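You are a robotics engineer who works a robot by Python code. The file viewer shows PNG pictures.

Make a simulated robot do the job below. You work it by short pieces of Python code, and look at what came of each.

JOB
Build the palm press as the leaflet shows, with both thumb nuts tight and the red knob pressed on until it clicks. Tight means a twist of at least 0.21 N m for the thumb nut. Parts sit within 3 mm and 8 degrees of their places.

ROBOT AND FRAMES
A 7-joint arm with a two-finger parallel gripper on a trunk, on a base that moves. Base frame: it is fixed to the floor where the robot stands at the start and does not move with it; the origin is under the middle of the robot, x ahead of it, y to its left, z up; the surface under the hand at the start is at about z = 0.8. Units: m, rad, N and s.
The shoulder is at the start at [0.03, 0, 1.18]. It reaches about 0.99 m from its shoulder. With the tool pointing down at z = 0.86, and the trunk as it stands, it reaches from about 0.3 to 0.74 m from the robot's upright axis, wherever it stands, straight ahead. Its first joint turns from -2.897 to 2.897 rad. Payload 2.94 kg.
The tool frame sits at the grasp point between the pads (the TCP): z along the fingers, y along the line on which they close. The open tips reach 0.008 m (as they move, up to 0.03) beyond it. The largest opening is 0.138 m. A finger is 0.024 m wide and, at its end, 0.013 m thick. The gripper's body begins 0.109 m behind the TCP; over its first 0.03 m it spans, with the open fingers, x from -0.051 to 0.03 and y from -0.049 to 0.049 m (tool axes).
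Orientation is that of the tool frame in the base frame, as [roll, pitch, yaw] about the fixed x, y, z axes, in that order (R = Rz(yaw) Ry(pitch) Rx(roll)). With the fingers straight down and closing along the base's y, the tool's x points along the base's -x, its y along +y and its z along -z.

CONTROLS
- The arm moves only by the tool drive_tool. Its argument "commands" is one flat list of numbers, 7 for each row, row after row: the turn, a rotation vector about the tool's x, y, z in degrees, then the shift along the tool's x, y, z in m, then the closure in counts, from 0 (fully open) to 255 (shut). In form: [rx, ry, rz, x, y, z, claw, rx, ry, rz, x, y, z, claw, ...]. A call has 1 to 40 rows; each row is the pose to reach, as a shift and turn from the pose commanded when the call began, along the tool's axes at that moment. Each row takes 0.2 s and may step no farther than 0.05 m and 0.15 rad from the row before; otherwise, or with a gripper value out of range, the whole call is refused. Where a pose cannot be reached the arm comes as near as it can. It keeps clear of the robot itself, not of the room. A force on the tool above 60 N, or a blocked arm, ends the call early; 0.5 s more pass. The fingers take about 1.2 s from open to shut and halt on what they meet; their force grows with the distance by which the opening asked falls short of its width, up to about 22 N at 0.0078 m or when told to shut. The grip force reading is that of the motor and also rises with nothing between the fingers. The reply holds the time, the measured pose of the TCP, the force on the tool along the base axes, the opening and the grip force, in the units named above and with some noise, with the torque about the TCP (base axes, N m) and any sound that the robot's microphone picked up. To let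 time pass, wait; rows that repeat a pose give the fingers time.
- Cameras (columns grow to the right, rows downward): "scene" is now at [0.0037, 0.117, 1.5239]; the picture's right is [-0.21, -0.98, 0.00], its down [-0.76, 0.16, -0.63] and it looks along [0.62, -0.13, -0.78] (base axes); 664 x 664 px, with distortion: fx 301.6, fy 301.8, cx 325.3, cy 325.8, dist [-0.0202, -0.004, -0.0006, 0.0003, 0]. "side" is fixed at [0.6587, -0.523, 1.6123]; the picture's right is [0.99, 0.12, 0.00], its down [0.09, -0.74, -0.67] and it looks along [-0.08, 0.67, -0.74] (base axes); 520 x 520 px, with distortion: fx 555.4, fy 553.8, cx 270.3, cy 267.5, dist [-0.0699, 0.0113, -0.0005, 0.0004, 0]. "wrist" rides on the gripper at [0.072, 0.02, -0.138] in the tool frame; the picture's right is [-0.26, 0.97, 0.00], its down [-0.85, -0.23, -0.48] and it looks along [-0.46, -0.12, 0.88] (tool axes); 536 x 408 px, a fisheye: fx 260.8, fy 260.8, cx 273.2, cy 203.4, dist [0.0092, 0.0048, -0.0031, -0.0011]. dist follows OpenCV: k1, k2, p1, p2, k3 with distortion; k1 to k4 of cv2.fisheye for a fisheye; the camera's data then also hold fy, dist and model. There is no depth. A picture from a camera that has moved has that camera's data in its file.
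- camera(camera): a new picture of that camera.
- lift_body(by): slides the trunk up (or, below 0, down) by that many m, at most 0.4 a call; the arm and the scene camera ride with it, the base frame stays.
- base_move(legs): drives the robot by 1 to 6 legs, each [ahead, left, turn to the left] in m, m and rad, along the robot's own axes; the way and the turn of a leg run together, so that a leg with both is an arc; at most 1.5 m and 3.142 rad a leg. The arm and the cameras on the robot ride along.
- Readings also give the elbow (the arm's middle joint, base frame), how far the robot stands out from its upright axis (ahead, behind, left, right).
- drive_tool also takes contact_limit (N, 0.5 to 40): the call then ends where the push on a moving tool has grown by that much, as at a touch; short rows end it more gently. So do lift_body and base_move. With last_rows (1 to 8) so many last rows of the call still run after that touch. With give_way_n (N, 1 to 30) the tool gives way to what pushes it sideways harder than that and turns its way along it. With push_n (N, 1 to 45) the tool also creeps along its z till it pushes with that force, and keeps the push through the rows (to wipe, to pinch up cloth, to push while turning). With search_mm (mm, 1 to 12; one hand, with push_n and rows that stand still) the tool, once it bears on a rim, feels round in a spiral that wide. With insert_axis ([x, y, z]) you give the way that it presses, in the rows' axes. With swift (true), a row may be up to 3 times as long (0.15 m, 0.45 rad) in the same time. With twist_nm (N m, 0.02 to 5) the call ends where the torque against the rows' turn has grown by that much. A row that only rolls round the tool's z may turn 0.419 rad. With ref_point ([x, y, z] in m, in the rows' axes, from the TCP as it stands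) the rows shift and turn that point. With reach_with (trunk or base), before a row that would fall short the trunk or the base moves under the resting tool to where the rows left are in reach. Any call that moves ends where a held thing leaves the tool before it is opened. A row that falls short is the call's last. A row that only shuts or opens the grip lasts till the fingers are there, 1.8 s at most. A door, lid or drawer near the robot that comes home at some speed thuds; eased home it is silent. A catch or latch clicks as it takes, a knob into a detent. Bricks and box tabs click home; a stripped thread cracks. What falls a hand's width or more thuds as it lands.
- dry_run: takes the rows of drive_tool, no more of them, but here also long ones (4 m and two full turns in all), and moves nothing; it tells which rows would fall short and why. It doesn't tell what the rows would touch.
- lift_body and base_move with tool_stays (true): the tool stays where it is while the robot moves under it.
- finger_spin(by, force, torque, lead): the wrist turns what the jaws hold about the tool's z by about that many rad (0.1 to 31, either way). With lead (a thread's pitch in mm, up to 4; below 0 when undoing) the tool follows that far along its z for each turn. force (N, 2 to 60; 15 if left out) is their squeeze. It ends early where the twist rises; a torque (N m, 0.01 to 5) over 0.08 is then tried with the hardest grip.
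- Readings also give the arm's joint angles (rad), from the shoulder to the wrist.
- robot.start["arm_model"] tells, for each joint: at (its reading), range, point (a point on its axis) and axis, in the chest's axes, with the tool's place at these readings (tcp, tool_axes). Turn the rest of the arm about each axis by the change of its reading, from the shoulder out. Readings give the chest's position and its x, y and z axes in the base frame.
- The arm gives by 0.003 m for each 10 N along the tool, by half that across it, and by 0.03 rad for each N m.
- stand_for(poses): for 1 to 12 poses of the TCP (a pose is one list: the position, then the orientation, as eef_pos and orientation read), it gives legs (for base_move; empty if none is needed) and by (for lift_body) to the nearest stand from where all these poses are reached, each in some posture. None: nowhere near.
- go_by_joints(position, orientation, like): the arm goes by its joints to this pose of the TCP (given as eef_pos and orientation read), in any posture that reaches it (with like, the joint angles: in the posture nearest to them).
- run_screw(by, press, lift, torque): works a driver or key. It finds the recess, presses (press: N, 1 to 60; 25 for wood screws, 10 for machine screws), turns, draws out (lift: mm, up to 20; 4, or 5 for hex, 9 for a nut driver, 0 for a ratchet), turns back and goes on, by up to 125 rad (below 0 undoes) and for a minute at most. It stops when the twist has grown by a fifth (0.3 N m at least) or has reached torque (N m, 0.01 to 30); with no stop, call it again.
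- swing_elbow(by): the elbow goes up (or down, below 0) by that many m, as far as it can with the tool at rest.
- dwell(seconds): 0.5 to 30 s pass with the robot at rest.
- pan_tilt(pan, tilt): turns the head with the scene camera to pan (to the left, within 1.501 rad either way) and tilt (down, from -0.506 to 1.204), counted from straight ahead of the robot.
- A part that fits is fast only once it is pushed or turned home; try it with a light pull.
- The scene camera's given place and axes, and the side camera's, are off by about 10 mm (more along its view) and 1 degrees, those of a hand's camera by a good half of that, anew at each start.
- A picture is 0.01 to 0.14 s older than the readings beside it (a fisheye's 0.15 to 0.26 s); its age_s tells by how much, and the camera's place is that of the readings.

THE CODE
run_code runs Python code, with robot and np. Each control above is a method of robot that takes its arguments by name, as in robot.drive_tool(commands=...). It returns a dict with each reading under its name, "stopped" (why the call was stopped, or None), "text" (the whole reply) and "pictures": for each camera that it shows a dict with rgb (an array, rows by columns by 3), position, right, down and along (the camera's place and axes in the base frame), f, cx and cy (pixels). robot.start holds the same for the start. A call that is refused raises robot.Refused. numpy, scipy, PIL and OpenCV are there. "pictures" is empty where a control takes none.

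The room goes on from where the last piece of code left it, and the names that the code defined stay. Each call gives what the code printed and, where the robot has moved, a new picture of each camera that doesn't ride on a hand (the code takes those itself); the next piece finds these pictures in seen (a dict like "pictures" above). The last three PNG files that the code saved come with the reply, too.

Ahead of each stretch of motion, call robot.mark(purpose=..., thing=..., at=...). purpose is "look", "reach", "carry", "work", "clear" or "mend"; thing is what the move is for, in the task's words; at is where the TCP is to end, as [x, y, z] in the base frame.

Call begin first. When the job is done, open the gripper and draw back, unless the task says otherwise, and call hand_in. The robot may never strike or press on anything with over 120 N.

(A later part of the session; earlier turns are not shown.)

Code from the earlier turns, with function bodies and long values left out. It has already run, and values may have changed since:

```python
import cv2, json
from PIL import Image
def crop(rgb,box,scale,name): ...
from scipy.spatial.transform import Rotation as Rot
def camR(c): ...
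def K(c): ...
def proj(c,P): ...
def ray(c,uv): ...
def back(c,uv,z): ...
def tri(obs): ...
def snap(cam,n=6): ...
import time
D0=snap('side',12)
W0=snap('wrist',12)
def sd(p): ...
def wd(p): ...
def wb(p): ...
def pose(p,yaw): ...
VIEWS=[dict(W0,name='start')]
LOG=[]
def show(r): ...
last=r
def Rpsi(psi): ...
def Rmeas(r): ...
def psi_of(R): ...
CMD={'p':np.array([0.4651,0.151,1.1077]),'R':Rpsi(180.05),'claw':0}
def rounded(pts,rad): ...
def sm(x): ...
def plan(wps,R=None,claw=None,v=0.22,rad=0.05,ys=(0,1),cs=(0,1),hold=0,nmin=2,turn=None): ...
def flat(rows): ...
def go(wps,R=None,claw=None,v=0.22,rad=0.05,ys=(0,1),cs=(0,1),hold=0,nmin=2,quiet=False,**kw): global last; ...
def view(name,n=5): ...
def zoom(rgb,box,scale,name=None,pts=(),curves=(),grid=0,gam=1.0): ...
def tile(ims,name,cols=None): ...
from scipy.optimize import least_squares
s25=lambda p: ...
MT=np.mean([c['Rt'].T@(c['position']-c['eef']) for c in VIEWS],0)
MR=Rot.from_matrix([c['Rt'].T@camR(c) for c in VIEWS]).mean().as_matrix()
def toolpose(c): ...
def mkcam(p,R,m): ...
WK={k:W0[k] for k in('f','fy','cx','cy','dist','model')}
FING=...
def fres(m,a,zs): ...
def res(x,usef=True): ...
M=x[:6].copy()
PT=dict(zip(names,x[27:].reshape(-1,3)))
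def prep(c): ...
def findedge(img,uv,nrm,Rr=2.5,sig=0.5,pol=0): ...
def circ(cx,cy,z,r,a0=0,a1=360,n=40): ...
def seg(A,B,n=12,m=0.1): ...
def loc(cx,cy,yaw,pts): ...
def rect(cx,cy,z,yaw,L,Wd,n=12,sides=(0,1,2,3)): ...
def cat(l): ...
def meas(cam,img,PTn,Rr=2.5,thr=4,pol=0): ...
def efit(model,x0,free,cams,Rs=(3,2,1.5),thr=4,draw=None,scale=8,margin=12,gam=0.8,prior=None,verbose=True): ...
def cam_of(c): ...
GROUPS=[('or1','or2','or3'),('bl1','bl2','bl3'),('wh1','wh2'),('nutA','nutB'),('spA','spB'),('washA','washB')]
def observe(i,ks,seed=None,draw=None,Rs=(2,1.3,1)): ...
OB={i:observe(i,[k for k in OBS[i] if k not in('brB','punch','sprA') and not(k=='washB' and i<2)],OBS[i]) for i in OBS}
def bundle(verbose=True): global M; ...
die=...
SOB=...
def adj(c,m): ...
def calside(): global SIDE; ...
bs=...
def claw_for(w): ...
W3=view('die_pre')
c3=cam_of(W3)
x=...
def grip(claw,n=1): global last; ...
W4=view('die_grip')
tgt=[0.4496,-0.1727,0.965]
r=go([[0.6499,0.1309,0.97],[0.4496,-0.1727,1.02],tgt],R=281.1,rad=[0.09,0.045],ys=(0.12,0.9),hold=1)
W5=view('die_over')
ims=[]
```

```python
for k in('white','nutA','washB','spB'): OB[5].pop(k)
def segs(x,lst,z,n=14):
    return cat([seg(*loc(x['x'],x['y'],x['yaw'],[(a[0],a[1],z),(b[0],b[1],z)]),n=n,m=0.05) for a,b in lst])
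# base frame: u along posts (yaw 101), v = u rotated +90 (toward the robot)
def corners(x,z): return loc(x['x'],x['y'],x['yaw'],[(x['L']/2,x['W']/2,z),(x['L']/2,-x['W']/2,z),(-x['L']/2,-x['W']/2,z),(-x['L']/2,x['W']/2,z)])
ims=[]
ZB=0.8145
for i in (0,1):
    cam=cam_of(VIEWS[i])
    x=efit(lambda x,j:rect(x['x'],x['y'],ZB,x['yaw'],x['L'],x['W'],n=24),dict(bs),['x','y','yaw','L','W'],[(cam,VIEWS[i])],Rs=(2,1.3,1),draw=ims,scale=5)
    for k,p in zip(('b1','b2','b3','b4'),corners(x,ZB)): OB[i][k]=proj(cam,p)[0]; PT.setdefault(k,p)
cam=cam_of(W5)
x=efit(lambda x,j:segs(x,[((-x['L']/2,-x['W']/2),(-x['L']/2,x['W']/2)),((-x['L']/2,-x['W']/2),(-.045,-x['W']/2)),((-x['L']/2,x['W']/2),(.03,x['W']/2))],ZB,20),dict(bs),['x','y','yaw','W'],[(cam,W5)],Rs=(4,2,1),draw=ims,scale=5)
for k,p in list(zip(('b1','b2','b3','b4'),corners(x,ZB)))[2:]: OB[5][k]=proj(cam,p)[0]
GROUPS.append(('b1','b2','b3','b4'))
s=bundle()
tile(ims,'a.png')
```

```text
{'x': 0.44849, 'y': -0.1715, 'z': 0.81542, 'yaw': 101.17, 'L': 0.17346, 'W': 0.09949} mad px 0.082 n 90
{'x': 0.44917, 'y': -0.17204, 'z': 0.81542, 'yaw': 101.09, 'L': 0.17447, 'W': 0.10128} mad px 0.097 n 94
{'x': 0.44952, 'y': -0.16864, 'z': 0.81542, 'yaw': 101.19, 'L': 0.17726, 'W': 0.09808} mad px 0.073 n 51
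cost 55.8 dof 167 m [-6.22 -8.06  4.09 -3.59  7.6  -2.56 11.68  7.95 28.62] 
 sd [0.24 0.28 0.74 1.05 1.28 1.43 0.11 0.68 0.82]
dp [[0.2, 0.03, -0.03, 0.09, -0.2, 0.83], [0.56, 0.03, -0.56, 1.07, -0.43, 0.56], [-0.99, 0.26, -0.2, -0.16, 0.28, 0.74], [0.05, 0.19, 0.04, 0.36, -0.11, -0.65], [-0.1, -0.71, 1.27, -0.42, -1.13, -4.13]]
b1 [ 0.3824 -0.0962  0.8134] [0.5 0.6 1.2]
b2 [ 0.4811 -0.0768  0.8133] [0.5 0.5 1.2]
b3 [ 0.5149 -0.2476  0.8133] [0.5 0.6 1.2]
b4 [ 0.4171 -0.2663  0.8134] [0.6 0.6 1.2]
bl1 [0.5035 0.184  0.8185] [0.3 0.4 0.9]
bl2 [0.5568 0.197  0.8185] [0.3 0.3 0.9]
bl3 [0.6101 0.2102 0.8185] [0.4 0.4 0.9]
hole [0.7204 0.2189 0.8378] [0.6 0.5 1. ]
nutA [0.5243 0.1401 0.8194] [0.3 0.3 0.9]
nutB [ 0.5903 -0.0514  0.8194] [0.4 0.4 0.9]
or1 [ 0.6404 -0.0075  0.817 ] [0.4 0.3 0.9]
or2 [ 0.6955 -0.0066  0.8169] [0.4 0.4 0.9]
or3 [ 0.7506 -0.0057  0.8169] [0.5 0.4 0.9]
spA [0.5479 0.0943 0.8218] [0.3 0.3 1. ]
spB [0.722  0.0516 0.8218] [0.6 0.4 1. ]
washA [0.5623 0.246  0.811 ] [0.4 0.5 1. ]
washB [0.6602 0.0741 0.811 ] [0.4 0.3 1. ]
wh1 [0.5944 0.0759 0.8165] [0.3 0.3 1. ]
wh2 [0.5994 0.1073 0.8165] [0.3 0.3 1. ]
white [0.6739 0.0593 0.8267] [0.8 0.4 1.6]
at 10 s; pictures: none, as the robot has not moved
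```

```python
def basefit(c,z=0.8134):
    return efit(lambda x,j:segs(x,[((-x['L']/2,-x['W']/2),(-x['L']/2,x['W']/2)),((-x['L']/2,-x['W']/2),(-.045,-x['W']/2)),((-x['L']/2,x['W']/2),(.03,x['W']/2))],z,20),dict(bs,L=0.174),['x','y','yaw','W'],[(cam_of({k:v for k,v in c.items() if k!='dp'}),c)],Rs=(4,2,1))
basefit(W5)
Wb=view('die_over2',3); print(Wb['position'],W5['position'],Wb['age_s'],W5['age_s']); basefit(Wb)
r=robot.dwell(seconds=0.5); last=r; show(r)
Wc=view('die_over3',5); print(Wc['position'],Wc['age_s']); basefit(Wc)
print(np.abs(Wb['rgb'].astype(float)-W5['rgb']).mean(),np.abs(Wc['rgb'].astype(float)-W5['rgb']).mean())
for a in (Wb,Wc):
    g=lambda c:cv2.cvtColor(c['rgb'],cv2.COLOR_RGB2GRAY)[20:140,100:380].astype(np.float32)
    cc,wm=cv2.findTransformECC(g(W5),g(a),np.eye(2,3,dtype=np.float32),cv2.MOTION_AFFINE); print(cc,wm)
```

```text
{'x': 0.44984, 'y': -0.17057, 'z': 0.81542, 'yaw': 101.05, 'L': 0.174, 'W': 0.09852} mad px 0.075 n 51
[ 0.4428 -0.2465  1.1026] [ 0.4428 -0.2465  1.1026] 0.168 0.168
{'x': 0.44983, 'y': -0.17058, 'z': 0.81542, 'yaw': 101.05, 'L': 0.174, 'W': 0.09855} mad px 0.07 n 51
t 10.5 pos [0.4498, -0.1726, 0.966] ori [-3.141, 0.003, -1.38] F [-0.6, -0.2, -2.4] M [-0.03, 0.01, 0.0] w 0.0339 gf 21.5 stop None
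  >> mean force: [0.06, -0.11, -1.53]
[ 0.443  -0.2464  1.1028] 0.179
{'x': 0.44968, 'y': -0.17066, 'z': 0.81542, 'yaw': 101.13, 'L': 0.174, 'W': 0.09831} mad px 0.073 n 51
3.5336796410106333 2.1393431128670373
0.999913716366435 [[ 1.0000613  -0.00016583  0.00454394]
 [ 0.00017022  0.99969065  0.00376552]]
0.9975116347698427 [[ 0.99815315  0.00060273  0.4855355 ]
 [-0.0012385   0.996454    0.1516187 ]]
at 10 s; pictures: scene, side
```

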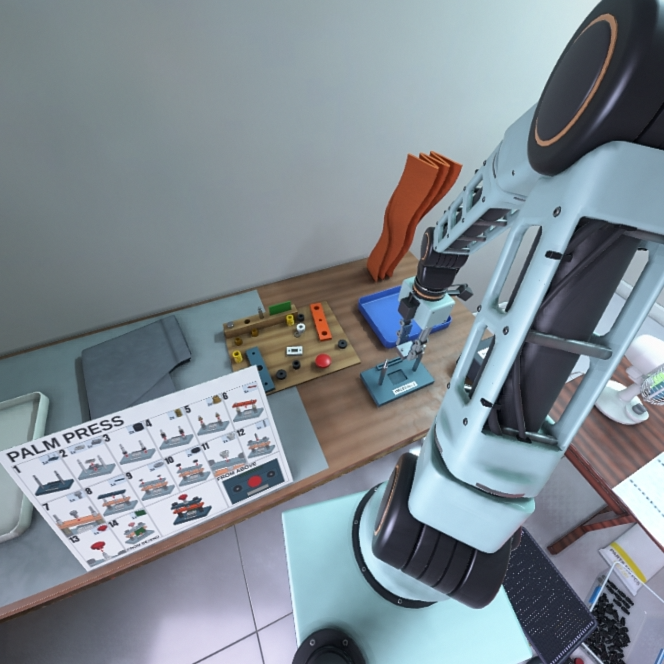

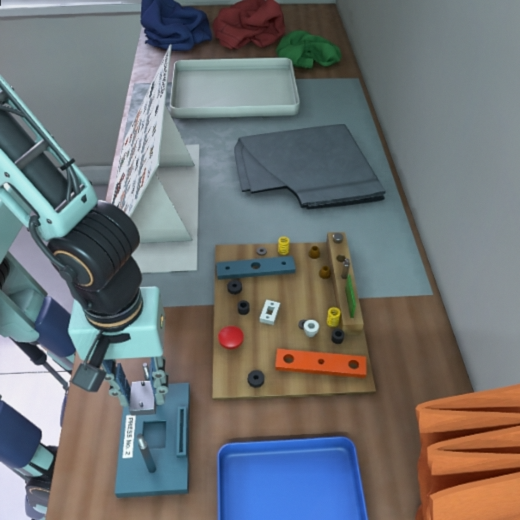

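```python
def toolcam(): return mkcam(np.zeros(3),Rpsi(0),M)   # tool frame with z up: X=tool x, Y=-tool y, Z=-tool z
TC=toolcam()
ims=[]
hd=efit(lambda x,i:rect(x['x'],x['y'],x['z'],x['yaw'],x['L'],x['W'],n=20),dict(x=0,y=0,z=-0.022,yaw=0,L=.044,W=.034),['x','y','z','yaw'],[(TC,Wc)],Rs=(3,1.5,1),draw=ims)
hd4=efit(lambda x,i:rect(x['x'],x['y'],x['z'],x['yaw'],x['L'],x['W'],n=20),dict(hd),['x','y','z','yaw','L'],[(TC,W4)],Rs=(3,1.5,1),draw=ims)
cam=cam_of(Wc)
pk=efit(lambda x,j:segs(x,[((-x['L']/2,-x['W']/2),(-x['L']/2,x['W']/2)),((-x['L']/2,-x['W']/2),(0,-x['W']/2)),((-x['L']/2,x['W']/2),(0.003,x['W']/2))],0.8134,20),dict(x=.4497,y=-.171,yaw=101.1,L=.045,W=.035),['x','y','W'],[(cam,Wc)],Rs=(2.5,1.5,1),draw=ims)
for k,uv,sv in(('post1',(299.3,236.3),(180,598)),('post2',(261.5,97.3),(160,885))):
    p,e=tri([(cam,uv),(SIDE,sd(sv))]); print(k,p,e)
    p=back(cam,uv,0.928)[0]
    efit(lambda x,j:circ(x['x'],x['y'],0.928,x['r']),dict(x=p[0],y=p[1],r=.0038),['x','y','r'],[(cam,Wc)],Rs=(1.5,1),draw=ims,margin=12)
tile(ims,'a.png',3)
```

```text
{'x': 0.00127, 'y': -0.00082, 'z': -0.02092, 'yaw': 0.51, 'L': 0.044, 'W': 0.034} mad px 0.167 n 75
{'x': 0.00058, 'y': 2e-05, 'z': -0.02285, 'yaw': 0.03, 'L': 0.04415, 'W': 0.034} mad px 0.156 n 79
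{'x': 0.44712, 'y': -0.1697, 'yaw': 101.1, 'L': 0.045, 'W': 0.03453} mad px 0.12 n 54
post1 [ 0.43683822 -0.11487405  0.92631634] [0.0017467509060631102, 0.0017467509060630246]
{'x': 0.43598, 'y': -0.11413, 'r': 0.00304} mad px 0.097 n 38
post2 [ 0.45790667 -0.22306898  0.91774126] [0.00012866176769939718, 0.00012866176769943163]
{'x': 0.45763, 'y': -0.22428, 'r': 0.00405} mad px 0.111 n 34
at 10 s; pictures: none, as the robot has not moved
```

```python
def tile(ims,name,cols=None,maxw=1400):
    cols=cols or len(ims); h=max(i.shape[0] for i in ims); w=max(i.shape[1] for i in ims); rows=(len(ims)+cols-1)//cols
    o=np.zeros((h*rows,w*cols,3),np.uint8)
    for k,i in enumerate(ims): o[(k//cols)*h:(k//cols)*h+i.shape[0],(k%cols)*w:(k%cols)*w+i.shape[1]]=i
    im=Image.fromarray(o); s=min(1,maxw/max(im.size))
    if s<1: im=im.resize((int(im.size[0]*s),int(im.size[1]*s)),Image.LANCZOS)
    im.save(name)
tile(ims[:3],'a.png',3)
```

```text
at 10 s; pictures: a.png
```

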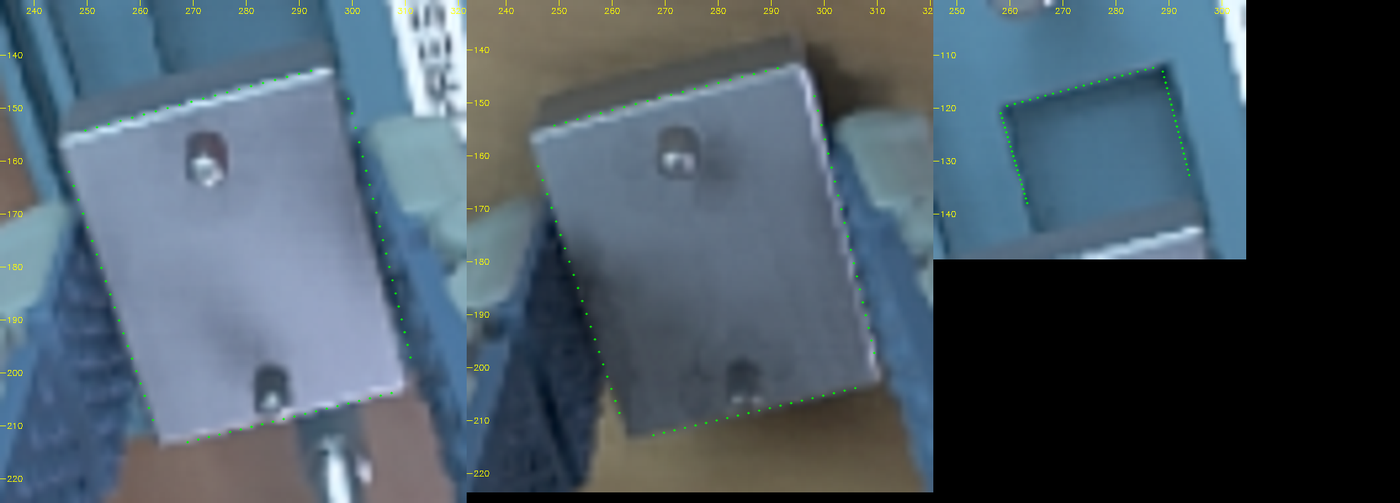

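```python
B0=dict(x=0.4468,y=-0.1693,yaw=101.1,z=0.8134)
def tolocal(P,B): 
    a=np.radians(B['yaw']); P=np.atleast_2d(P); d=P[:,:2]-[B['x'],B['y']]; return np.c_[d@[np.cos(a),np.sin(a)],d@[-np.sin(a),np.cos(a)],P[:,2]-B['z']]
print(tolocal(back(cam,[(298.3,97.7),(312,94.7),(325,155.5),(210.3,72.8),(306.2,45.8)],.8134),B0))
bo=efit(lambda x,j:segs(x,[((x['u0'],x['v0']),(x['u0'],x['v1'])),((x['u0'],x['v0']),(-.045,x['v0'])),((x['u0'],x['v1']),(.03,x['v1'])),
     ((x['lu0'],x['lv0']),(0.02,x['lv0'])),((x['lu0'],x['lv1']),(0.03,x['lv1'])),((x['lu0'],x['lv0']),(x['lu0'],x['lv1']))],B0['z'],20),dict(B0,u0=-.088,v0=-.052,v1=.046,lu0=-.035,lv0=.030,lv1=.044),['u0','v0','v1','lu0','lv0','lv1','yaw'],[(cam,Wc)],Rs=(3,2,1),draw='a.png',scale=6)
def hitbox(o,P,lo,hi):
    d=P-o; d=np.where(np.abs(d)<1e-9,1e-9,d); t1=(np.array(lo)-o)/d; t2=(np.array(hi)-o)/d
    a=np.minimum(t1,t2).max(1); b=np.maximum(t1,t2).min(1); return (a<b)&(a<0.985)&(b>0)
def visible(c,P,held=None):
    p,R=toolpose(c); o=MT+M[:3]; Q=(P-p)@R; w=c['w']/2
    bx=[((-.015,w-.002,-.03),(.015,w+.018,.032)),((-.015,-w-.018,-.03),(.015,-w+.002,.032)),((-.017,w-.002,-.12),(.017,w+.03,0)),((-.017,-w-.03,-.12),(.017,-w+.002,0)),((-.055,-.06,-.2),(.036,.06,-.105))]
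    if held is not None: bx.append(held)
    v=np.ones(len(P),bool)
    for lo,hi in bx: v&=~hitbox(o,Q,lo,hi)
    return v
```

```text
[[-0.03571778  0.03115172  0.        ]
 [-0.03554277  0.04637875  0.        ]
 [ 0.03668666  0.04616181  0.        ]
 [-0.08853681 -0.05183072  0.        ]
 [-0.08897932  0.0530274   0.        ]]
{'x': 0.4468, 'y': -0.1693, 'yaw': 101.17, 'z': 0.8134, 'u0': -0.08889, 'v0': -0.05167, 'v1': 0.04656, 'lu0': -0.03558, 'lv0': 0.03191, 'lv1': 0.04285} mad px 0.122 n 108
at 10 s; pictures: a.png
```

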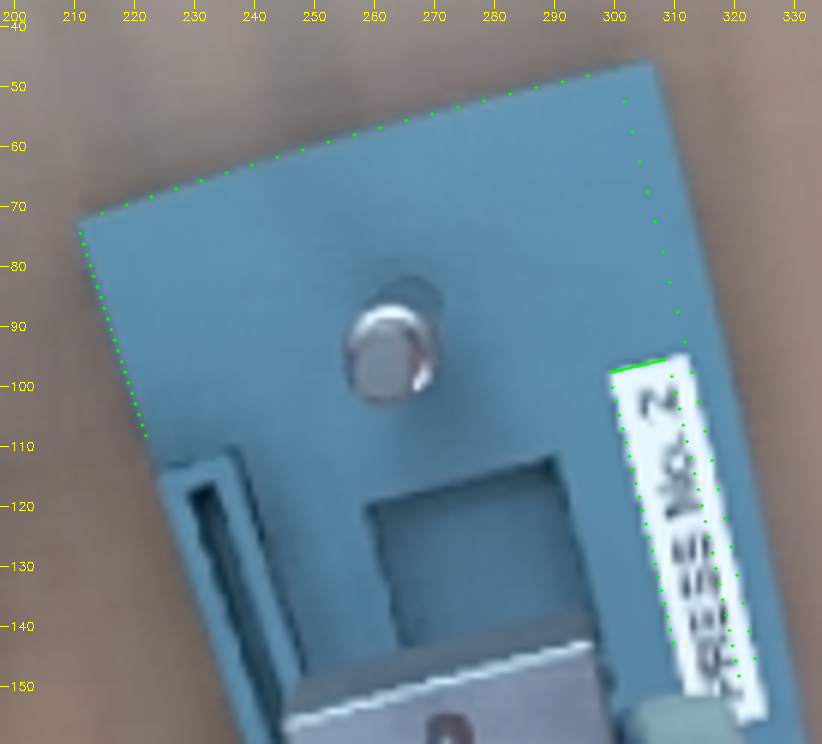

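```python
tgt=[0.4465,-0.1691,0.8555]
r=go([[0.4465,-0.1691,0.93],tgt],v=0.15,rad=0.03,hold=2)
W6=view('die_low'); zoom(W6['rgb'],(150,0,420,290),4,'b.png',grid=20,gam=.8)
```

```text
t 11.9 pos [0.4467, -0.1673, 0.8559] ori [-3.141, 0.003, -1.38] F [-0.1, -0.4, -1.2] M [0.02, -0.01, -0.02] w 0.0339 gf 22.0 stop None
  >> mean force: [-0.28, -0.44, -2.89] | joints allow a turn about the tool's z of: [6.283, -1.745]
   n 7 meas-cmd mm [0.2 1.8 0.4] rot mrad [ 3.1 -0.  -2.9]
at 12 s; pictures: scene, side, b.png
```

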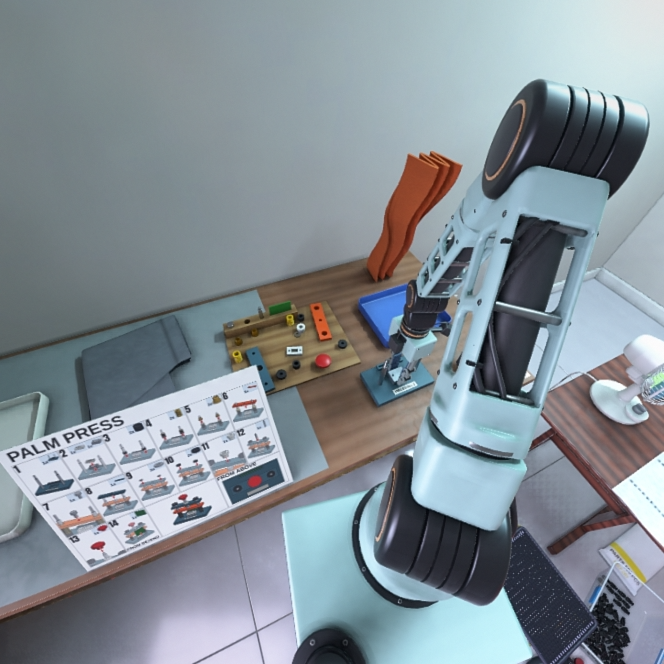

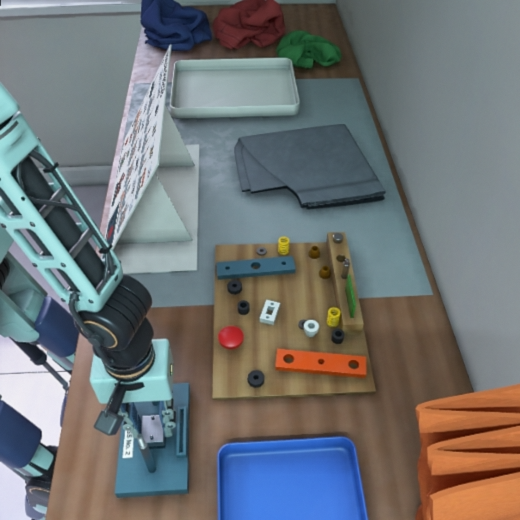

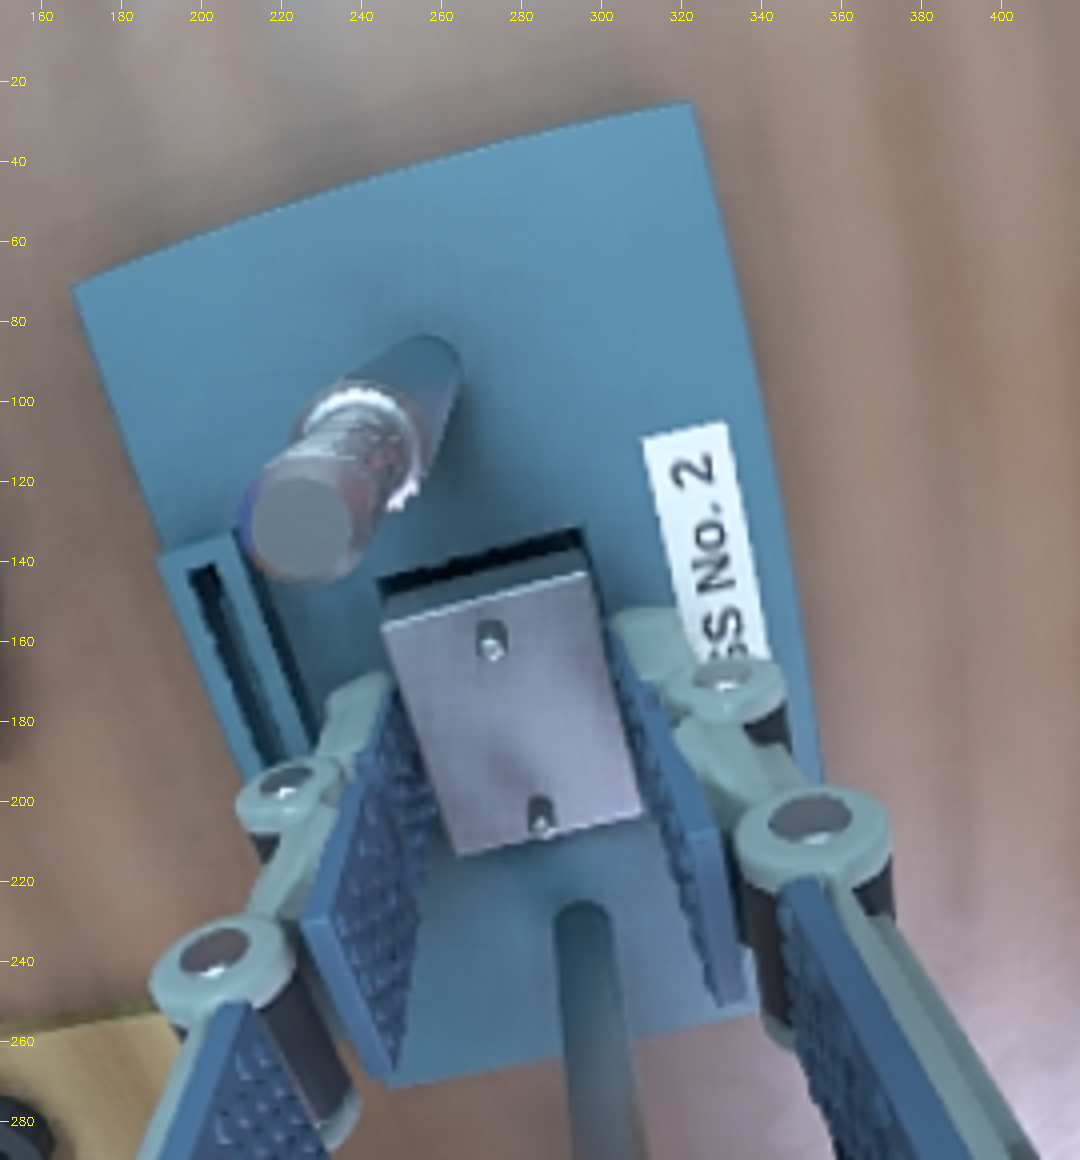

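```python
def base_lines(x,which):
    L,Wd=x['L']/2,x['W']/2; lu,l0,l1=x['lu'],x['lv0'],x['lv1']
    D={'end-':((-L,-Wd),(-L,Wd)),'end+':((L,-Wd),(L,Wd)),'front':((-L,Wd),(L,Wd)),'back-':((-L,-Wd),(-.045,-Wd)),'back+':((.045,-Wd),(L,-Wd)),
       'l0':((-lu,l0),(lu,l0)),'l1':((-lu,l1),(lu,l1)),'l-':((-lu,l0),(-lu,l1)),'l+':((lu,l0),(lu,l1))}
    N={'end-':24,'end+':24,'front':36,'back-':14,'back+':14,'l0':16,'l1':16,'l-':6,'l+':6}
    return cat([seg(*loc(x['x'],x['y'],x['yaw'],[(*D[k][0],x['z']),(*D[k][1],x['z'])]),n=N[k],m=0.06) for k in which])
ALLB=('end-','end+','front','back-','back+','l0','l1','l-','l+')
def fitbase(views,x0,free,which=ALLB,held=None,Rs=(3,1.5,1),draw=None,verbose=True,scale=4,prior=None):
    masks=[visible(c,base_lines(x0,which)[0],held) for c in views]
    def model(x,i):
        P,T=base_lines(x,which); return P[masks[i]],T[masks[i]]
    return efit(model,x0,free,[(cam_of(c),c) for c in views],Rs=Rs,draw=draw,scale=scale,verbose=verbose,prior=prior)
BM=dict(x=0.4468,y=-0.1693,yaw=101.15,z=0.8134,L=.1775,W=.1048,lu=.036,lv0=.0313,lv1=.0463)
DIEBOX=((-.024,-.019,.02),(.024,.019,.038))
ims=[]
for c in (Wc,W6):
    x=fitbase([c],BM,['x','y','yaw','W','L','lu','lv0','lv1'],held=DIEBOX,draw=ims)
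for i in (0,1):
    x=fitbase([VIEWS[i]],dict(BM,x=.449,y=-.1725),['x','y','yaw','W','L'],draw=ims,Rs=(2,1.5,1))
tile(ims,'a.png',2)
```

```text
{'x': 0.44642, 'y': -0.17168, 'yaw': 101.19, 'z': 0.8134, 'L': 0.1733, 'W': 0.10496, 'lu': 0.03334, 'lv0': 0.03103, 'lv1': 0.04576} mad px 0.074 n 95
{'x': 0.4471, 'y': -0.16726, 'yaw': 101.18, 'z': 0.8134, 'L': 0.18127, 'W': 0.10652, 'lu': 0.03643, 'lv0': 0.03151, 'lv1': 0.04635} mad px 0.082 n 87
{'x': 0.45013, 'y': -0.1719, 'yaw': 101.15, 'z': 0.8134, 'L': 0.17453, 'W': 0.10278, 'lu': 0.036, 'lv0': 0.0313, 'lv1': 0.0463} mad px 0.139 n 134
{'x': 0.44913, 'y': -0.17216, 'yaw': 101.02, 'z': 0.8134, 'L': 0.17497, 'W': 0.10199, 'lu': 0.036, 'lv0': 0.0313, 'lv1': 0.0463} mad px 0.141 n 154
at 12 s; pictures: a.png
```

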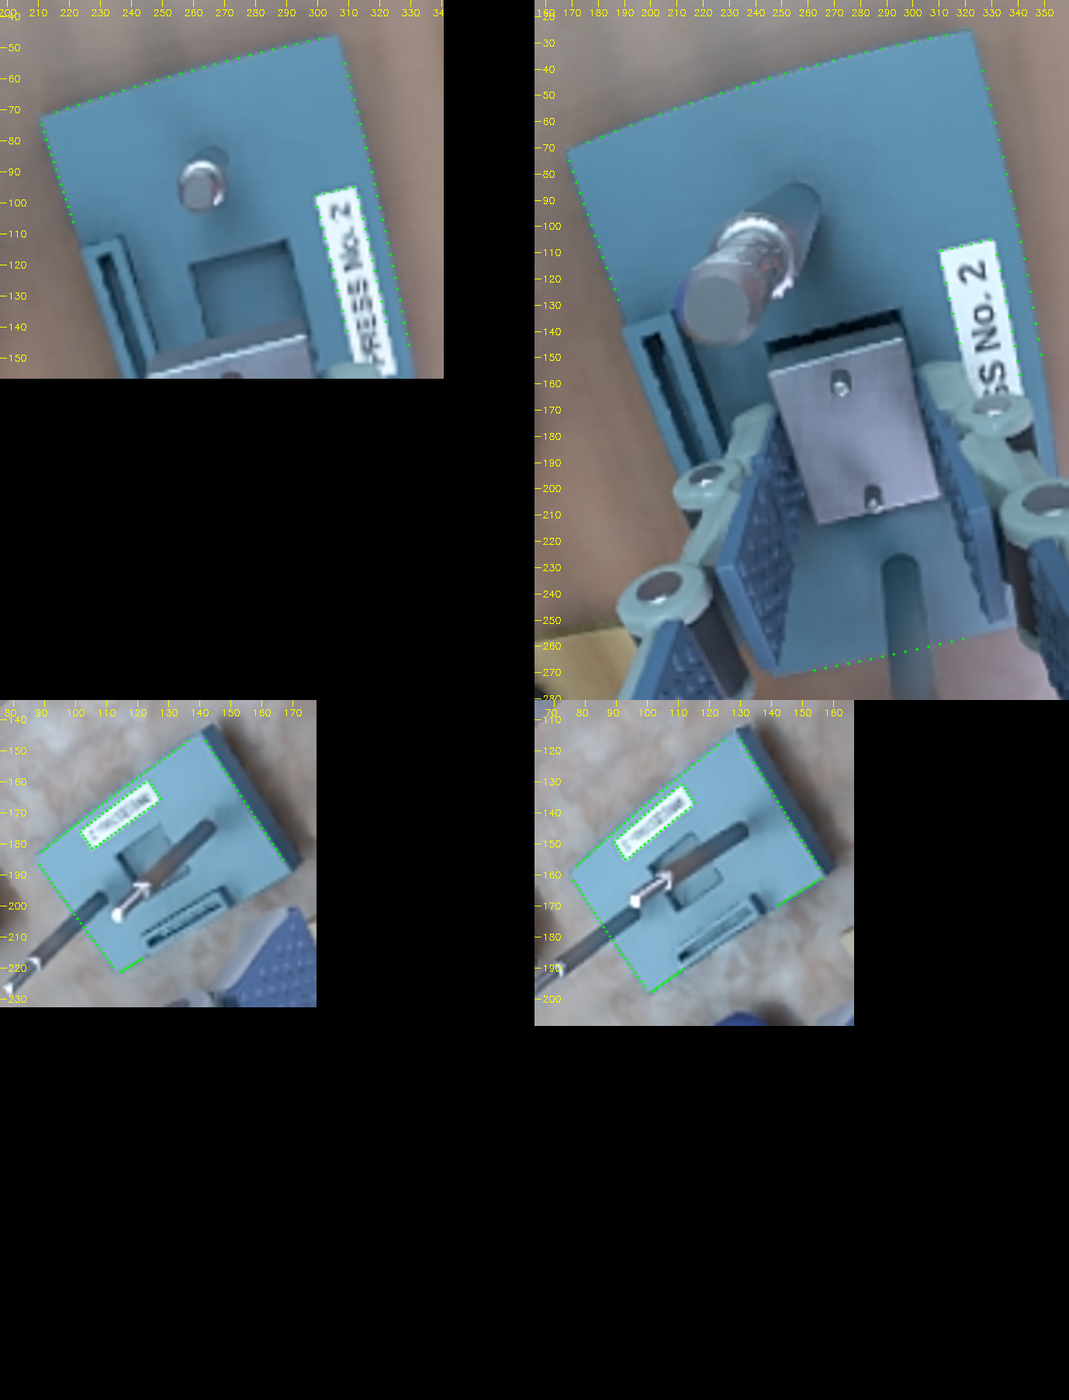

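```python
for i in OB:
    for k in('b1','b2','b3','b4'): OB[i].pop(k,None)
GROUPS.pop()
iWc=[i for i,c in enumerate(VIEWS) if c is Wc][0]; iW6=[i for i,c in enumerate(VIEWS) if c is W6][0]
OB[iWc]=observe(iWc,['or1','or2','or3','nutB','bl1','bl2'],OB.pop(5))
print(iWc,iW6)
BE={}  # base edge measurements per view
def addbase(key,cam,img,x,mask=None,which=ALLB,Rr=1.5):
    P,T=base_lines(x,which); e,n,w=meas(cam,img,(P,T),Rr)
    if mask is not None: w=w*mask
    BE[key]=(which,e,n,w)
for i,x0,h in((0,dict(BM,x=.449,y=-.1725),None),(1,dict(BM,x=.449,y=-.1725),None),(iWc,BM,DIEBOX),(iW6,dict(BM,y=-.1673,L=.181,W=.1065),DIEBOX)):
    c=VIEWS[i]; x=fitbase([c],x0,['x','y','yaw','W','L','lu','lv0','lv1'],held=h,verbose=False,Rs=(2,1.5,1))
    addbase(i,cam_of(c),c,x,visible(c,base_lines(x,ALLB)[0],h))
x=efit(lambda x,i:base_lines(x,ALLB),dict(BM,x=.449,y=-.1725,L=.177,W=.102),['x','y','yaw','W','L','lu','lv0','lv1'],[(SIDE,D0)],Rs=(2,1.5,1),draw='a.png',scale=6)
addbase('side',SIDE,D0,x)
BK=['x','y','z','yaw','L','W','lu','lv0','lv1']; BS=np.array([1,1,1,1000,1,1,1,1,1.])
SM=np.zeros(6)
def bundle(verbose=True,sp=0.0005,sr=0.0012,intr=False):
    global M,SM,SIDE,BM
    vs=sorted(set(OB)|{k for k in BE if k!='side'}); ns=sorted({k for i in OB for k in OB[i]}); nv=len(vs); nf=len(FING)
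    TP={i:toolpose(VIEWS[i]) for i in vs}
    idx={i:[ns.index(k) for k in OB[i]] for i in OB}; UV={i:np.array(list(OB[i].values())) for i in OB}
    sk=[k for k in SOB if k in ns]; sidx=[ns.index(k) for k in sk]; SUV=np.array([SOB[k] for k in sk])
    P0=np.array([PT[k] for k in ns]); o1=7+nf; o2=o1+6*nv; o3=o2+6; o4=o3+len(BK); o5=o4+4
    WK0={k:W0[k] for k in('f','fy','cx','cy','dist','model')}
    def setk(k): WK.update(f=WK0['f']*(1+k[0]),fy=WK0['fy']*(1+k[0]),cx=WK0['cx']+k[1]*260,cy=WK0['cy']+k[2]*260,dist=WK0['dist']+[k[3],0,0,0])
    def res(x,parts=False):
        m=x[:6]; a=x[6]; zs=x[7:o1]; dp=x[o1:o2].reshape(nv,6); sm_=x[o2:o3]; B=dict(zip(BK,x[o3:o4]*BS)); P=x[o5:].reshape(-1,3); setk(x[o4:o5])
        o=[m[:3]/0.006,m[3:]/0.01,[(a-0.012)/0.001,(zs[0]-0.008)/0.0007],(zs[1:]-0.029)/0.005,dp[:,:3].ravel()/sp,dp[:,3:].ravel()/sr,(P-P0).ravel()/0.02,sm_[:3]/.01,sm_[3:]/.015,x[o4:o5]/(0.01 if intr else 1e-6)]
        pr={}
        cs={i:mkcam(TP[i][0]+dp[j,:3],Rot.from_rotvec(dp[j,3:]).as_matrix()@TP[i][1],m) for j,i in enumerate(vs)}; cs['side']=adj(D0,sm_)
        for i in OB: o.append((proj(cs[i],P[idx[i]])-UV[i]).ravel()/0.2); pr['p%s'%i]=o[-1]*.2
        o.append((proj(cs['side'],P[sidx])-SUV).ravel()/0.2); pr['pside']=o[-1]*.2
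        BL={}
        for i,(which,e,n,w) in BE.items():
            if which not in BL: BL[which]=base_lines(B,which)[0]
            r_=((proj(cs[i],BL[which])-e)*n).sum(1); o.append(r_*w/0.6); pr['b%s'%i]=r_[w>0]
        for g in GROUPS:
            g=[ns.index(k) for k in g if k in ns]
            for a_,b_ in zip(g,g[1:]): o.append([(P[a_,2]-P[b_,2])/0.0001])
        o.append(fres(m,a,zs)/0.4); pr['f']=o[-1]*.4
        return pr if parts else np.concatenate(o)
    x0=np.r_[M,0.012,0.008,[0.029]*(nf-1),np.concatenate([VIEWS[i].get('dp',np.zeros(6)) for i in vs]),SM,np.array([BM[k] for k in BK])/BS,np.zeros(4),P0.ravel()]
    s=least_squares(res,x0,x_scale=0.001,loss='soft_l1',f_scale=1.5,max_nfev=25); x=s.x; C=np.linalg.inv(s.jac.T@s.jac); sdv=np.sqrt(np.diag(C))
    pr=res(x,True)
    M=x[:6].copy(); SM=x[o2:o3].copy(); SIDE=adj(D0,SM); BM=dict(zip(BK,x[o3:o4]*BS))
    for j,i in enumerate(vs): VIEWS[i]['dp']=x[o1+6*j:o1+6*j+6].copy()
    PT.update(zip(ns,x[o5:].reshape(-1,3).copy()))
    print('cost',round(s.cost,1),'m',np.round(x[:o1]*1e3,2),'\n sd',np.round(sdv[:o1]*1e3,2),'intr',np.round(x[o4:o5],4),np.round(sdv[o4:o5],4))
    print('base',{k:round(float(v),4) for k,v in BM.items()},np.round(sdv[o3:o4]*1e3,2))
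    print('rms',{k:round(float(np.sqrt(np.mean(v**2))),2) for k,v in pr.items()})
    if verbose:
        for j,i in enumerate(vs): print(' dp',i,VIEWS[i]['name'],np.round(VIEWS[i]['dp']*1e3,2))
        print({k:np.round(PT[k],4).tolist() for k in ns})
    return s
t=time.time(); s=bundle(intr=True); s=bundle(); print(time.time()-t)
```

```text
7 8
{'x': 0.44889, 'y': -0.17172, 'yaw': 101.23, 'z': 0.8134, 'L': 0.17793, 'W': 0.10437, 'lu': 0.0356, 'lv0': 0.03101, 'lv1': 0.0457} mad px 0.07 n 153
cost 73.4 m [-5.82 -7.24  3.95 -1.64 -2.38 -3.45 11.69  8.01 28.82] 
 sd [0.38 0.34 0.84 3.54 3.94 1.41 0.12 0.68 0.84] intr [ 0.0031 -0.0057 -0.004  -0.0088] [0.0027 0.0041 0.0038 0.0023]
base {'x': 0.4477, 'y': -0.1703, 'z': 0.8197, 'yaw': 100.9166, 'L': 0.175, 'W': 0.1025, 'lu': 0.0352, 'lv0': 0.0305, 'lv1': 0.0449} [0.44 0.41 0.91 0.1  0.36 0.23 0.16 0.13 0.14]
rms {'p0': 0.08, 'p1': 0.09, 'p2': 0.05, 'p3': 0.04, 'p7': 0.07, 'pside': 0.08, 'b0': 0.3, 'b1': 0.31, 'b7': 0.15, 'b8': 0.18, 'bside': 0.15, 'f': 0.3}
 dp 0 start [-0.15  0.66  0.79  0.23  0.22 -0.35]
 dp 1 afterbase [ 0.47  0.41 -0.45  0.91 -0.    0.44]
 dp 2 die_hover [-1.68 -0.27 -0.2  -0.3   0.3   1.31]
 dp 3 die_pre [-0.38 -0.52  0.34  0.28 -0.26 -0.61]
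 dp 7 die_over3 [ 0.86  0.21  0.02  0.05 -0.91 -0.81]
 dp 8 die_low [ 0.25 -0.43 -0.36  0.32 -0.05 -0.22]
{'bl1': [0.5032, 0.183, 0.8194], 'bl2': [0.5564, 0.1959, 0.8194], 'bl3': [0.6097, 0.2088, 0.8194], 'hole': [0.7189, 0.2172, 0.8391], 'nutA': [0.5239, 0.1391, 0.8215], 'nutB': [0.5892, -0.052, 0.8215], 'or1': [0.6391, -0.008, 0.8194], 'or2': [0.694, -0.0071, 0.8194], 'or3': [0.7489, -0.0061, 0.8194], 'spA': [0.5473, 0.0936, 0.8234], 'spB': [0.7207, 0.0509, 0.8234], 'washA': [0.562, 0.2445, 0.8119], 'washB': [0.6595, 0.0734, 0.8119], 'wh1': [0.5936, 0.0752, 0.8182], 'wh2': [0.5988, 0.1065, 0.8182], 'white': [0.6726, 0.0587, 0.8285]}
cost 83.2 m [-6.46 -6.9   3.96 -3.1   0.97 -4.84 11.68  7.97 28.85] 
 sd [0.26 0.28 0.75 1.21 1.32 1.35 0.11 0.68 0.84] intr [-0. -0. -0. -0.] [0. 0. 0. 0.]
base {'x': 0.4476, 'y': -0.1707, 'z': 0.8196, 'yaw': 100.9975, 'L': 0.1747, 'W': 0.1025, 'lu': 0.0352, 'lv0': 0.0305, 'lv1': 0.0449} [0.39 0.41 0.92 0.1  0.32 0.21 0.15 0.13 0.14]
rms {'p0': 0.08, 'p1': 0.09, 'p2': 0.05, 'p3': 0.04, 'p7': 0.05, 'pside': 0.09, 'b0': 0.32, 'b1': 0.34, 'b7': 0.16, 'b8': 0.19, 'bside': 0.16, 'f': 0.29}
 dp 0 start [ 0.13  0.84  0.7   0.21 -0.32  0.15]
 dp 1 afterbase [ 0.88  0.76 -0.35  0.73 -0.03  0.49]
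 dp 2 die_hover [-2.06 -0.22 -0.04 -0.54  0.95  0.71]
 dp 3 die_pre [-0.9  -0.79  0.5  -0.07 -0.09 -1.19]
 dp 7 die_over3 [ 0.48  0.2  -0.16  0.43 -0.9   0.03]
 dp 8 die_low [ 0.21 -0.76 -0.5   0.3   0.02 -0.25]
{'bl1': [0.5028, 0.1829, 0.8187], 'bl2': [0.556, 0.1958, 0.8187], 'bl3': [0.6092, 0.2089, 0.8187], 'hole': [0.7187, 0.2173, 0.8386], 'nutA': [0.5235, 0.1389, 0.8211], 'nutB': [0.5892, -0.0522, 0.8211], 'or1': [0.6389, -0.0082, 0.8192], 'or2': [0.6938, -0.0073, 0.8192], 'or3': [0.7485, -0.0064, 0.8192], 'spA': [0.5469, 0.0934, 0.8232], 'spB': [0.7204, 0.0506, 0.8232], 'washA': [0.5615, 0.2445, 0.8112], 'washB': [0.6593, 0.073, 0.8112], 'wh1': [0.5932, 0.0749, 0.8179], 'wh2': [0.5983, 0.1063, 0.8179], 'white': [0.6723, 0.0584, 0.8284]}
10.446666240692139
at 12 s; pictures: a.png
```

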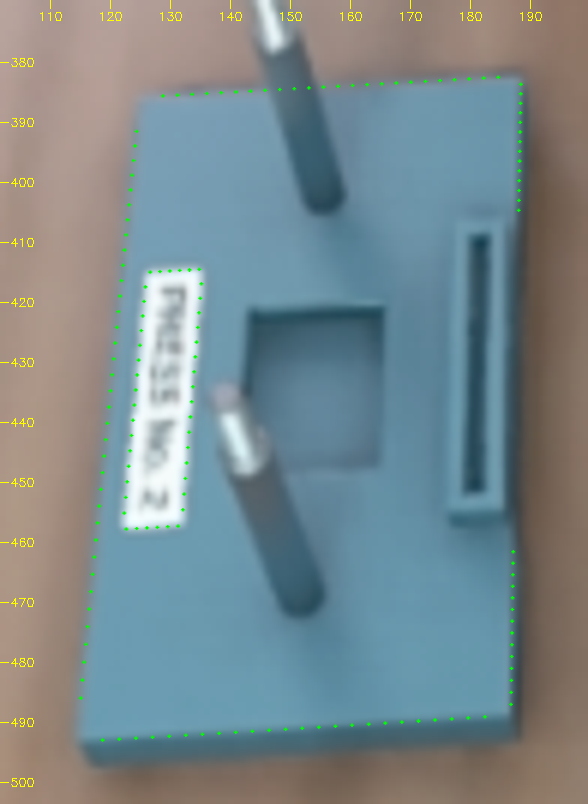

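```python
TC=toolcam(); cam=cam_of(W6); ims=[]
hd=efit(lambda x,i:rect(x['x'],x['y'],x['z'],x['yaw'],x['L'],x['W'],n=20),dict(hd4),['x','y','z','yaw','L'],[(TC,W4)],Rs=(2,1.5,1))
def worldtool(c):
    p,R=toolpose(c); d=c.get('dp',np.zeros(6)); return p+d[:3],Rot.from_rotvec(d[3:]).as_matrix()@R
def t2w(c,q):   # q in z-up tool frame
    p,R=worldtool(c); return p+(np.atleast_2d(q)*[1,-1,-1])@R.T
print('die top centre world',t2w(W6,[hd['x'],hd['y'],hd['z']]),'local',tolocal(t2w(W6,[hd['x'],hd['y'],hd['z']]),BM))
print('pocket corners local',tolocal(back(cam,[(244.2,144.3),(295,131.3)],BM['z']),BM))
print('pocket corners Wc',tolocal(back(cam_of(Wc),[(257.8,119.6),(289.6,112)],BM['z']),BM))
print('pocket side',tolocal(back(SIDE,[(143,420.8),(165.7,420.4),(165,447.5)],BM['z']),BM))
cur=[]
for dz in (0,-.012,-.014):
    C=t2w(W6,loc(hd['x'],hd['y'],hd['yaw'],[(.022,-.017,hd['z']+dz),(.022,.017,hd['z']+dz)])); cur.append(proj(cam,C))
zoom(W6['rgb'],(235,120,315,175),14,'a.png',curves=cur,grid=10,gam=.7)
```

```text
{'x': 0.00078, 'y': -3e-05, 'z': -0.02268, 'yaw': 0.03, 'L': 0.04407, 'W': 0.034} mad px 0.156 n 79
die top centre world [[ 0.44740099 -0.16804489  0.83314134]] local [[ 0.00259479 -0.00031008  0.01357762]]
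pocket corners local [[-0.02321191 -0.01738826  0.        ]
 [-0.02306028  0.01773493  0.        ]]
pocket corners Wc [[-0.0231283  -0.01782408  0.        ]
 [-0.02243851  0.01711501  0.        ]]
pocket side [[ 0.02325606  0.01765252  0.        ]
 [ 0.02176081 -0.01749205  0.        ]
 [-0.02280168 -0.01816589  0.        ]]
at 12 s; pictures: a.png
```

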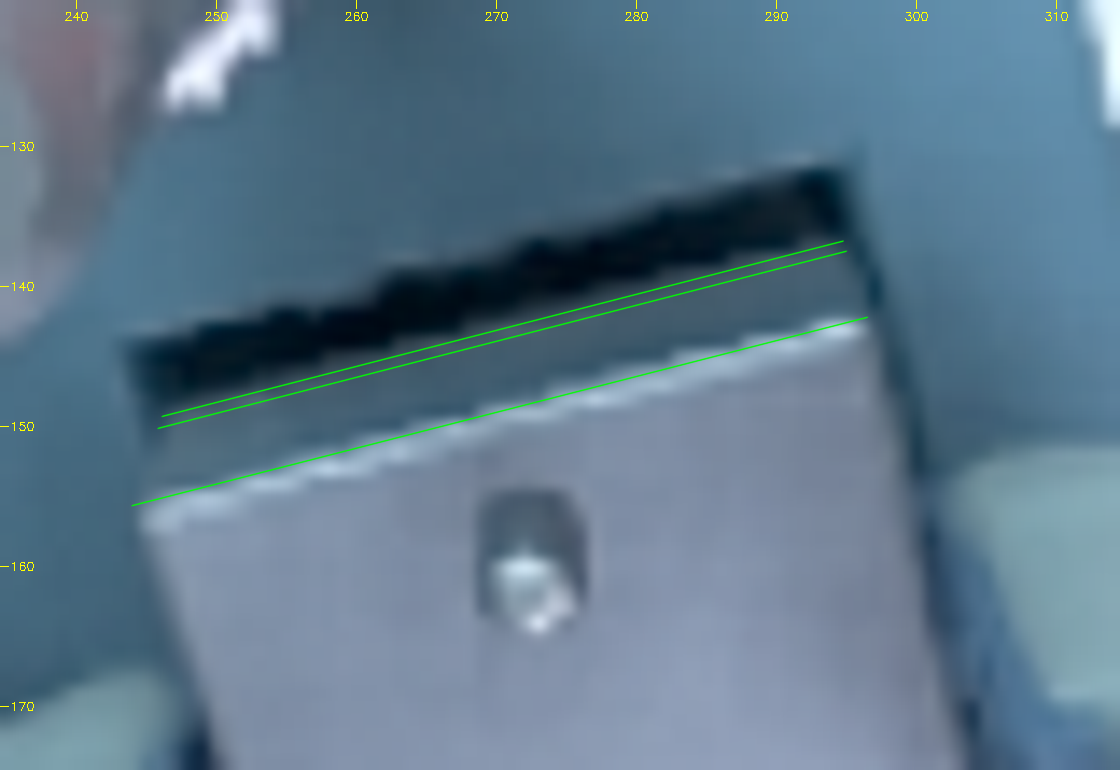

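```python
for l in LOG: print(l['time_s'],l['eef_pos'],l['orientation'],l['joint angles'],l['chest position'],l['chest axes'],l['robot x, y, heading'])
for c in VIEWS: print(c['name'],np.round(toolpose(c)[0],4),np.round(c['Rt'].T@(c['position']-c['eef'])*1e3,1),np.round(Rot.from_matrix(camR(c)@MR.T@c['Rt'].T).as_rotvec()*1e3,1))
```

```text
4.1 [0.6365, 0.1328, 0.9156] [-3.139, 0.0, -2.378] [-0.192, 0.808, 0.072, 1.524, -0.075, 0.812, -0.471] [0.0596, 0.0007, 1.1795] [[1.0, -0.001, 0.0001], [0.001, 1.0, 0.0], [-0.0001, 0.0, 1.0]] [0.0631, -0.0009, 0.001]
5.4 [0.6495, 0.131, 0.843] [3.141, -0.006, -2.369] [-0.187, 0.977, 0.068, 1.436, -0.087, 0.735, -0.483] [0.0596, 0.0007, 1.1795] [[1.0, -0.001, 0.0001], [0.001, 1.0, 0.0], [-0.0001, 0.0, 1.0]] [0.0631, -0.0009, 0.001]
6.2 [0.6496, 0.131, 0.8431] [3.14, -0.004, -2.362] [-0.185, 0.976, 0.07, 1.438, -0.089, 0.735, -0.49] [0.0597, 0.0007, 1.1795] [[1.0, -0.001, 0.0], [0.001, 1.0, 0.0], [0.0, 0.0, 1.0]] [0.0631, -0.0009, 0.001]
10.0 [0.4496, -0.1727, 0.9657] [-3.141, 0.003, -1.38] [0.658, 0.393, 0.241, 2.133, -0.148, 0.634, -2.075] [0.0598, 0.0006, 1.1795] [[1.0, -0.001, -0.0001], [0.001, 1.0, 0.0001], [0.0001, -0.0001, 1.0]] [0.0631, -0.0009, 0.001]
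10.5 [0.4498, -0.1726, 0.966] [-3.141, 0.003, -1.38] [0.658, 0.393, 0.243, 2.131, -0.148, 0.635, -2.075] [0.0598, 0.0006, 1.1795] [[1.0, -0.001, -0.0001], [0.001, 1.0, 0.0001], [0.0001, -0.0001, 1.0]] [0.0631, -0.0009, 0.001]
11.9 [0.4467, -0.1673, 0.8559] [-3.141, 0.003, -1.38] [0.574, 0.654, 0.15, 2.15, -0.255, 0.354, -1.976] [0.0597, 0.0007, 1.1795] [[1.0, -0.001, 0.0], [0.001, 1.0, 0.0], [0.0, 0.0, 1.0]] [0.0631, -0.0009, 0.001]
start [0.4053 0.1507 1.1071] [  73.6   21.5 -138.3] [ 0.4 -0.6  0.9]
afterbase [0.4652 0.1505 1.108 ] [  74.3   20.1 -137.8] [-0.2 -0.3 -1.2]
die_hover [0.6363 0.1331 0.9154] [  73.7   21.7 -137.7] [-0.8  0.5  0.3]
die_pre [0.6503 0.1306 0.8428] [  73.3   19.6 -137.6] [-1.5 -2.6  0.6]
die_grip [0.6498 0.1308 0.8431] [  73.7   20.5 -138. ] [-2.3  0.6 -0.4]
die_over [ 0.4496 -0.1711  0.9653] [  70.8   20.6 -137.1] [ 1.4 -0.5 -0.2]
die_over2 [ 0.4496 -0.1711  0.9653] [  70.8   20.6 -137.1] [ 1.4 -0.5 -0.2]
die_over3 [ 0.4498 -0.171   0.9656] [  70.8   20.6 -137. ] [ 1.5 -0.5 -0.5]
die_low [ 0.4471 -0.1666  0.8563] [  72.7   20.2 -138.7] [ 1.1 -1.2 -1.2]
at 12 s; pictures: none, as the robot has not moved
```

```python
MT_old=MT.copy(); MT=np.array([0.0724,0.0198,-0.138]); M[:3]+=MT_old-MT
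VIEWS[0]['cmd']=dict(p=np.array([0.4053,0.1508,1.107]),R=Rpsi(180)); VIEWS[1]['cmd']=dict(p=np.array([0.4651,0.151,1.1077]),R=Rpsi(180.05))
def tp_cam(c): R=camR(c)@MR.T; return c['position']-R@MT,R
def tp_eef(c): return c['eef'],c['Rt']
def tp_cmd(c): return c['cmd']['p'],c['cmd']['R']
def tp_avg(c):
    a,b=tp_cam(c),tp_eef(c); return (a[0]+b[0])/2,Rot.from_matrix([a[1],b[1]]).mean().as_matrix()
for c in VIEWS:
    print(c['name'],*[np.r_[np.round((f(c)[0]-c['cmd']['p'])*1e3,1),np.round(Rot.from_matrix(f(c)[1]@c['cmd']['R'].T).as_rotvec()*1e3,1)] for f in (tp_cam,tp_eef)])
for f in (tp_cam,tp_eef,tp_avg):
    toolpose=f
    for c in VIEWS: c.pop('dp',None)
    print('==',f.__name__); s=bundle(verbose=False)
    print(np.round([VIEWS[i]['dp']*1e3 for i in (0,1,2,3,7,8)],1))
```

```text
start [-1.3  1.5  0.2 -0.2 -0.6  1.5] [-0.2 -0.3 -0.1 -0.6 -0.   0.6]
afterbase [-1.6  0.1  0.2 -0.8 -0.3 -1.4] [ 0.3  0.   0.4 -0.6 -0.  -0.3]
die_hover [-1.8  0.6  0.2 -2.6 -1.3 -4.1] [ 0.5  0.2  0.6 -1.9 -1.8 -4.4]
die_pre [-0.6 -0.8 -0.5 -5.2  2.1 -5.2] [-0.4  0.1 -0.2 -3.8  4.7 -5.8]
die_grip [-1.8 -0.7 -0.2 -4.   4.5  0.8] [-0.3  0.1 -0.1 -1.7  4.   1.2]
die_over [-1.   1.7 -0.1  4.5 -0.5 -3.2] [ 0.   0.   0.7  3.1 -0.  -2.9]
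die_over2 [-1.   1.7 -0.1  4.5 -0.5 -3.2] [ 0.   0.   0.7  3.1 -0.  -2.9]
die_over3 [-0.8  1.8  0.1  4.6 -0.6 -3.4] [ 0.2  0.1  1.   3.1 -0.  -2.9]
die_low [ 0.1  1.6  1.2  4.1 -1.2 -4.1] [ 0.2  1.8  0.4  3.1 -0.  -2.9]
== tp_cam
cost 76.6 m [-5.12 -5.46  4.15 -3.26  0.1  -4.9  11.67  7.97 28.74] 
 sd [0.25 0.27 0.75 1.19 1.25 1.27 0.11 0.68 0.84] intr [-0. -0. -0. -0.] [0. 0. 0. 0.]
base {'x': 0.4467, 'y': -0.1707, 'z': 0.8191, 'yaw': 100.9723, 'L': 0.175, 'W': 0.1026, 'lu': 0.0353, 'lv0': 0.0306, 'lv1': 0.045} [0.37 0.35 0.92 0.09 0.29 0.19 0.15 0.12 0.13]
rms {'p0': 0.08, 'p1': 0.08, 'p2': 0.05, 'p3': 0.04, 'p7': 0.06, 'pside': 0.09, 'b0': 0.31, 'b1': 0.34, 'b7': 0.16, 'b8': 0.19, 'bside': 0.16, 'f': 0.28}
[[ 0.2  0.   0.5 -0.3 -0.4 -0.4]
 [ 1.5  0.7 -0.3  0.7 -0.3  1. ]
 [-0.7 -0.1  0.1 -0.5  0.8  0.6]
 [-0.7 -0.1  0.4  0.2  0.2 -1.5]
 [ 0.4 -0.2  0.  -0.2 -0.8  0.3]
 [-0.2 -0.2 -1.   0.4  0.2 -0.2]]
== tp_eef
cost 84.5 m [-4.98 -5.58  4.1  -3.52  0.67 -5.16 11.68  7.99 28.81] 
 sd [0.26 0.27 0.75 1.2  1.27 1.3  0.11 0.68 0.84] intr [-0. -0. -0. -0.] [0. 0. 0. 0.]
base {'x': 0.4474, 'y': -0.1714, 'z': 0.8191, 'yaw': 101.0204, 'L': 0.175, 'W': 0.1027, 'lu': 0.0353, 'lv0': 0.0306, 'lv1': 0.045} [0.38 0.52 0.91 0.1  0.34 0.21 0.15 0.13 0.14]
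rms {'p0': 0.08, 'p1': 0.08, 'p2': 0.06, 'p3': 0.04, 'p7': 0.06, 'pside': 0.08, 'b0': 0.32, 'b1': 0.34, 'b7': 0.17, 'b8': 0.19, 'bside': 0.16, 'f': 0.28}
[[-0.   1.1  1.1  0.3 -0.2  0.3]
 [ 0.4  0.3 -0.3  0.4  0.1 -0.2]
 [-2.4 -0.2 -0.1 -0.6  1.3  0.9]
 [-0.2 -1.4  0.3 -0.3 -0.3 -0.7]
 [ 0.3  0.8 -0.4  0.9 -0.5  0.1]
 [ 0.4 -1.  -0.2  0.3 -0.  -0.3]]
== tp_avg
cost 77.6 m [-5.02 -5.55  4.12 -3.45  0.59 -5.12 11.68  7.98 28.79] 
 sd [0.26 0.27 0.75 1.19 1.25 1.28 0.11 0.68 0.84] intr [-0. -0. -0. -0.] [0. 0. 0. 0.]
base {'x': 0.4471, 'y': -0.1711, 'z': 0.8191, 'yaw': 101.0063, 'L': 0.175, 'W': 0.1026, 'lu': 0.0353, 'lv0': 0.0306, 'lv1': 0.045} [0.37 0.4  0.91 0.1  0.3  0.2  0.15 0.12 0.13]
rms {'p0': 0.08, 'p1': 0.08, 'p2': 0.05, 'p3': 0.04, 'p7': 0.06, 'pside': 0.08, 'b0': 0.31, 'b1': 0.34, 'b7': 0.16, 'b8': 0.19, 'bside': 0.16, 'f': 0.28}
[[ 0.1  0.5  0.8  0.1 -0.3 -0. ]
 [ 0.9  0.5 -0.3  0.5 -0.1  0.4]
 [-1.6 -0.1 -0.  -0.5  1.   0.8]
 [-0.4 -0.7  0.4 -0.1 -0.1 -1.1]
 [ 0.4  0.3 -0.2  0.4 -0.7  0.2]
 [ 0.1 -0.6 -0.6  0.3  0.1 -0.3]]
at 12 s; pictures: none, as the robot has not moved
```

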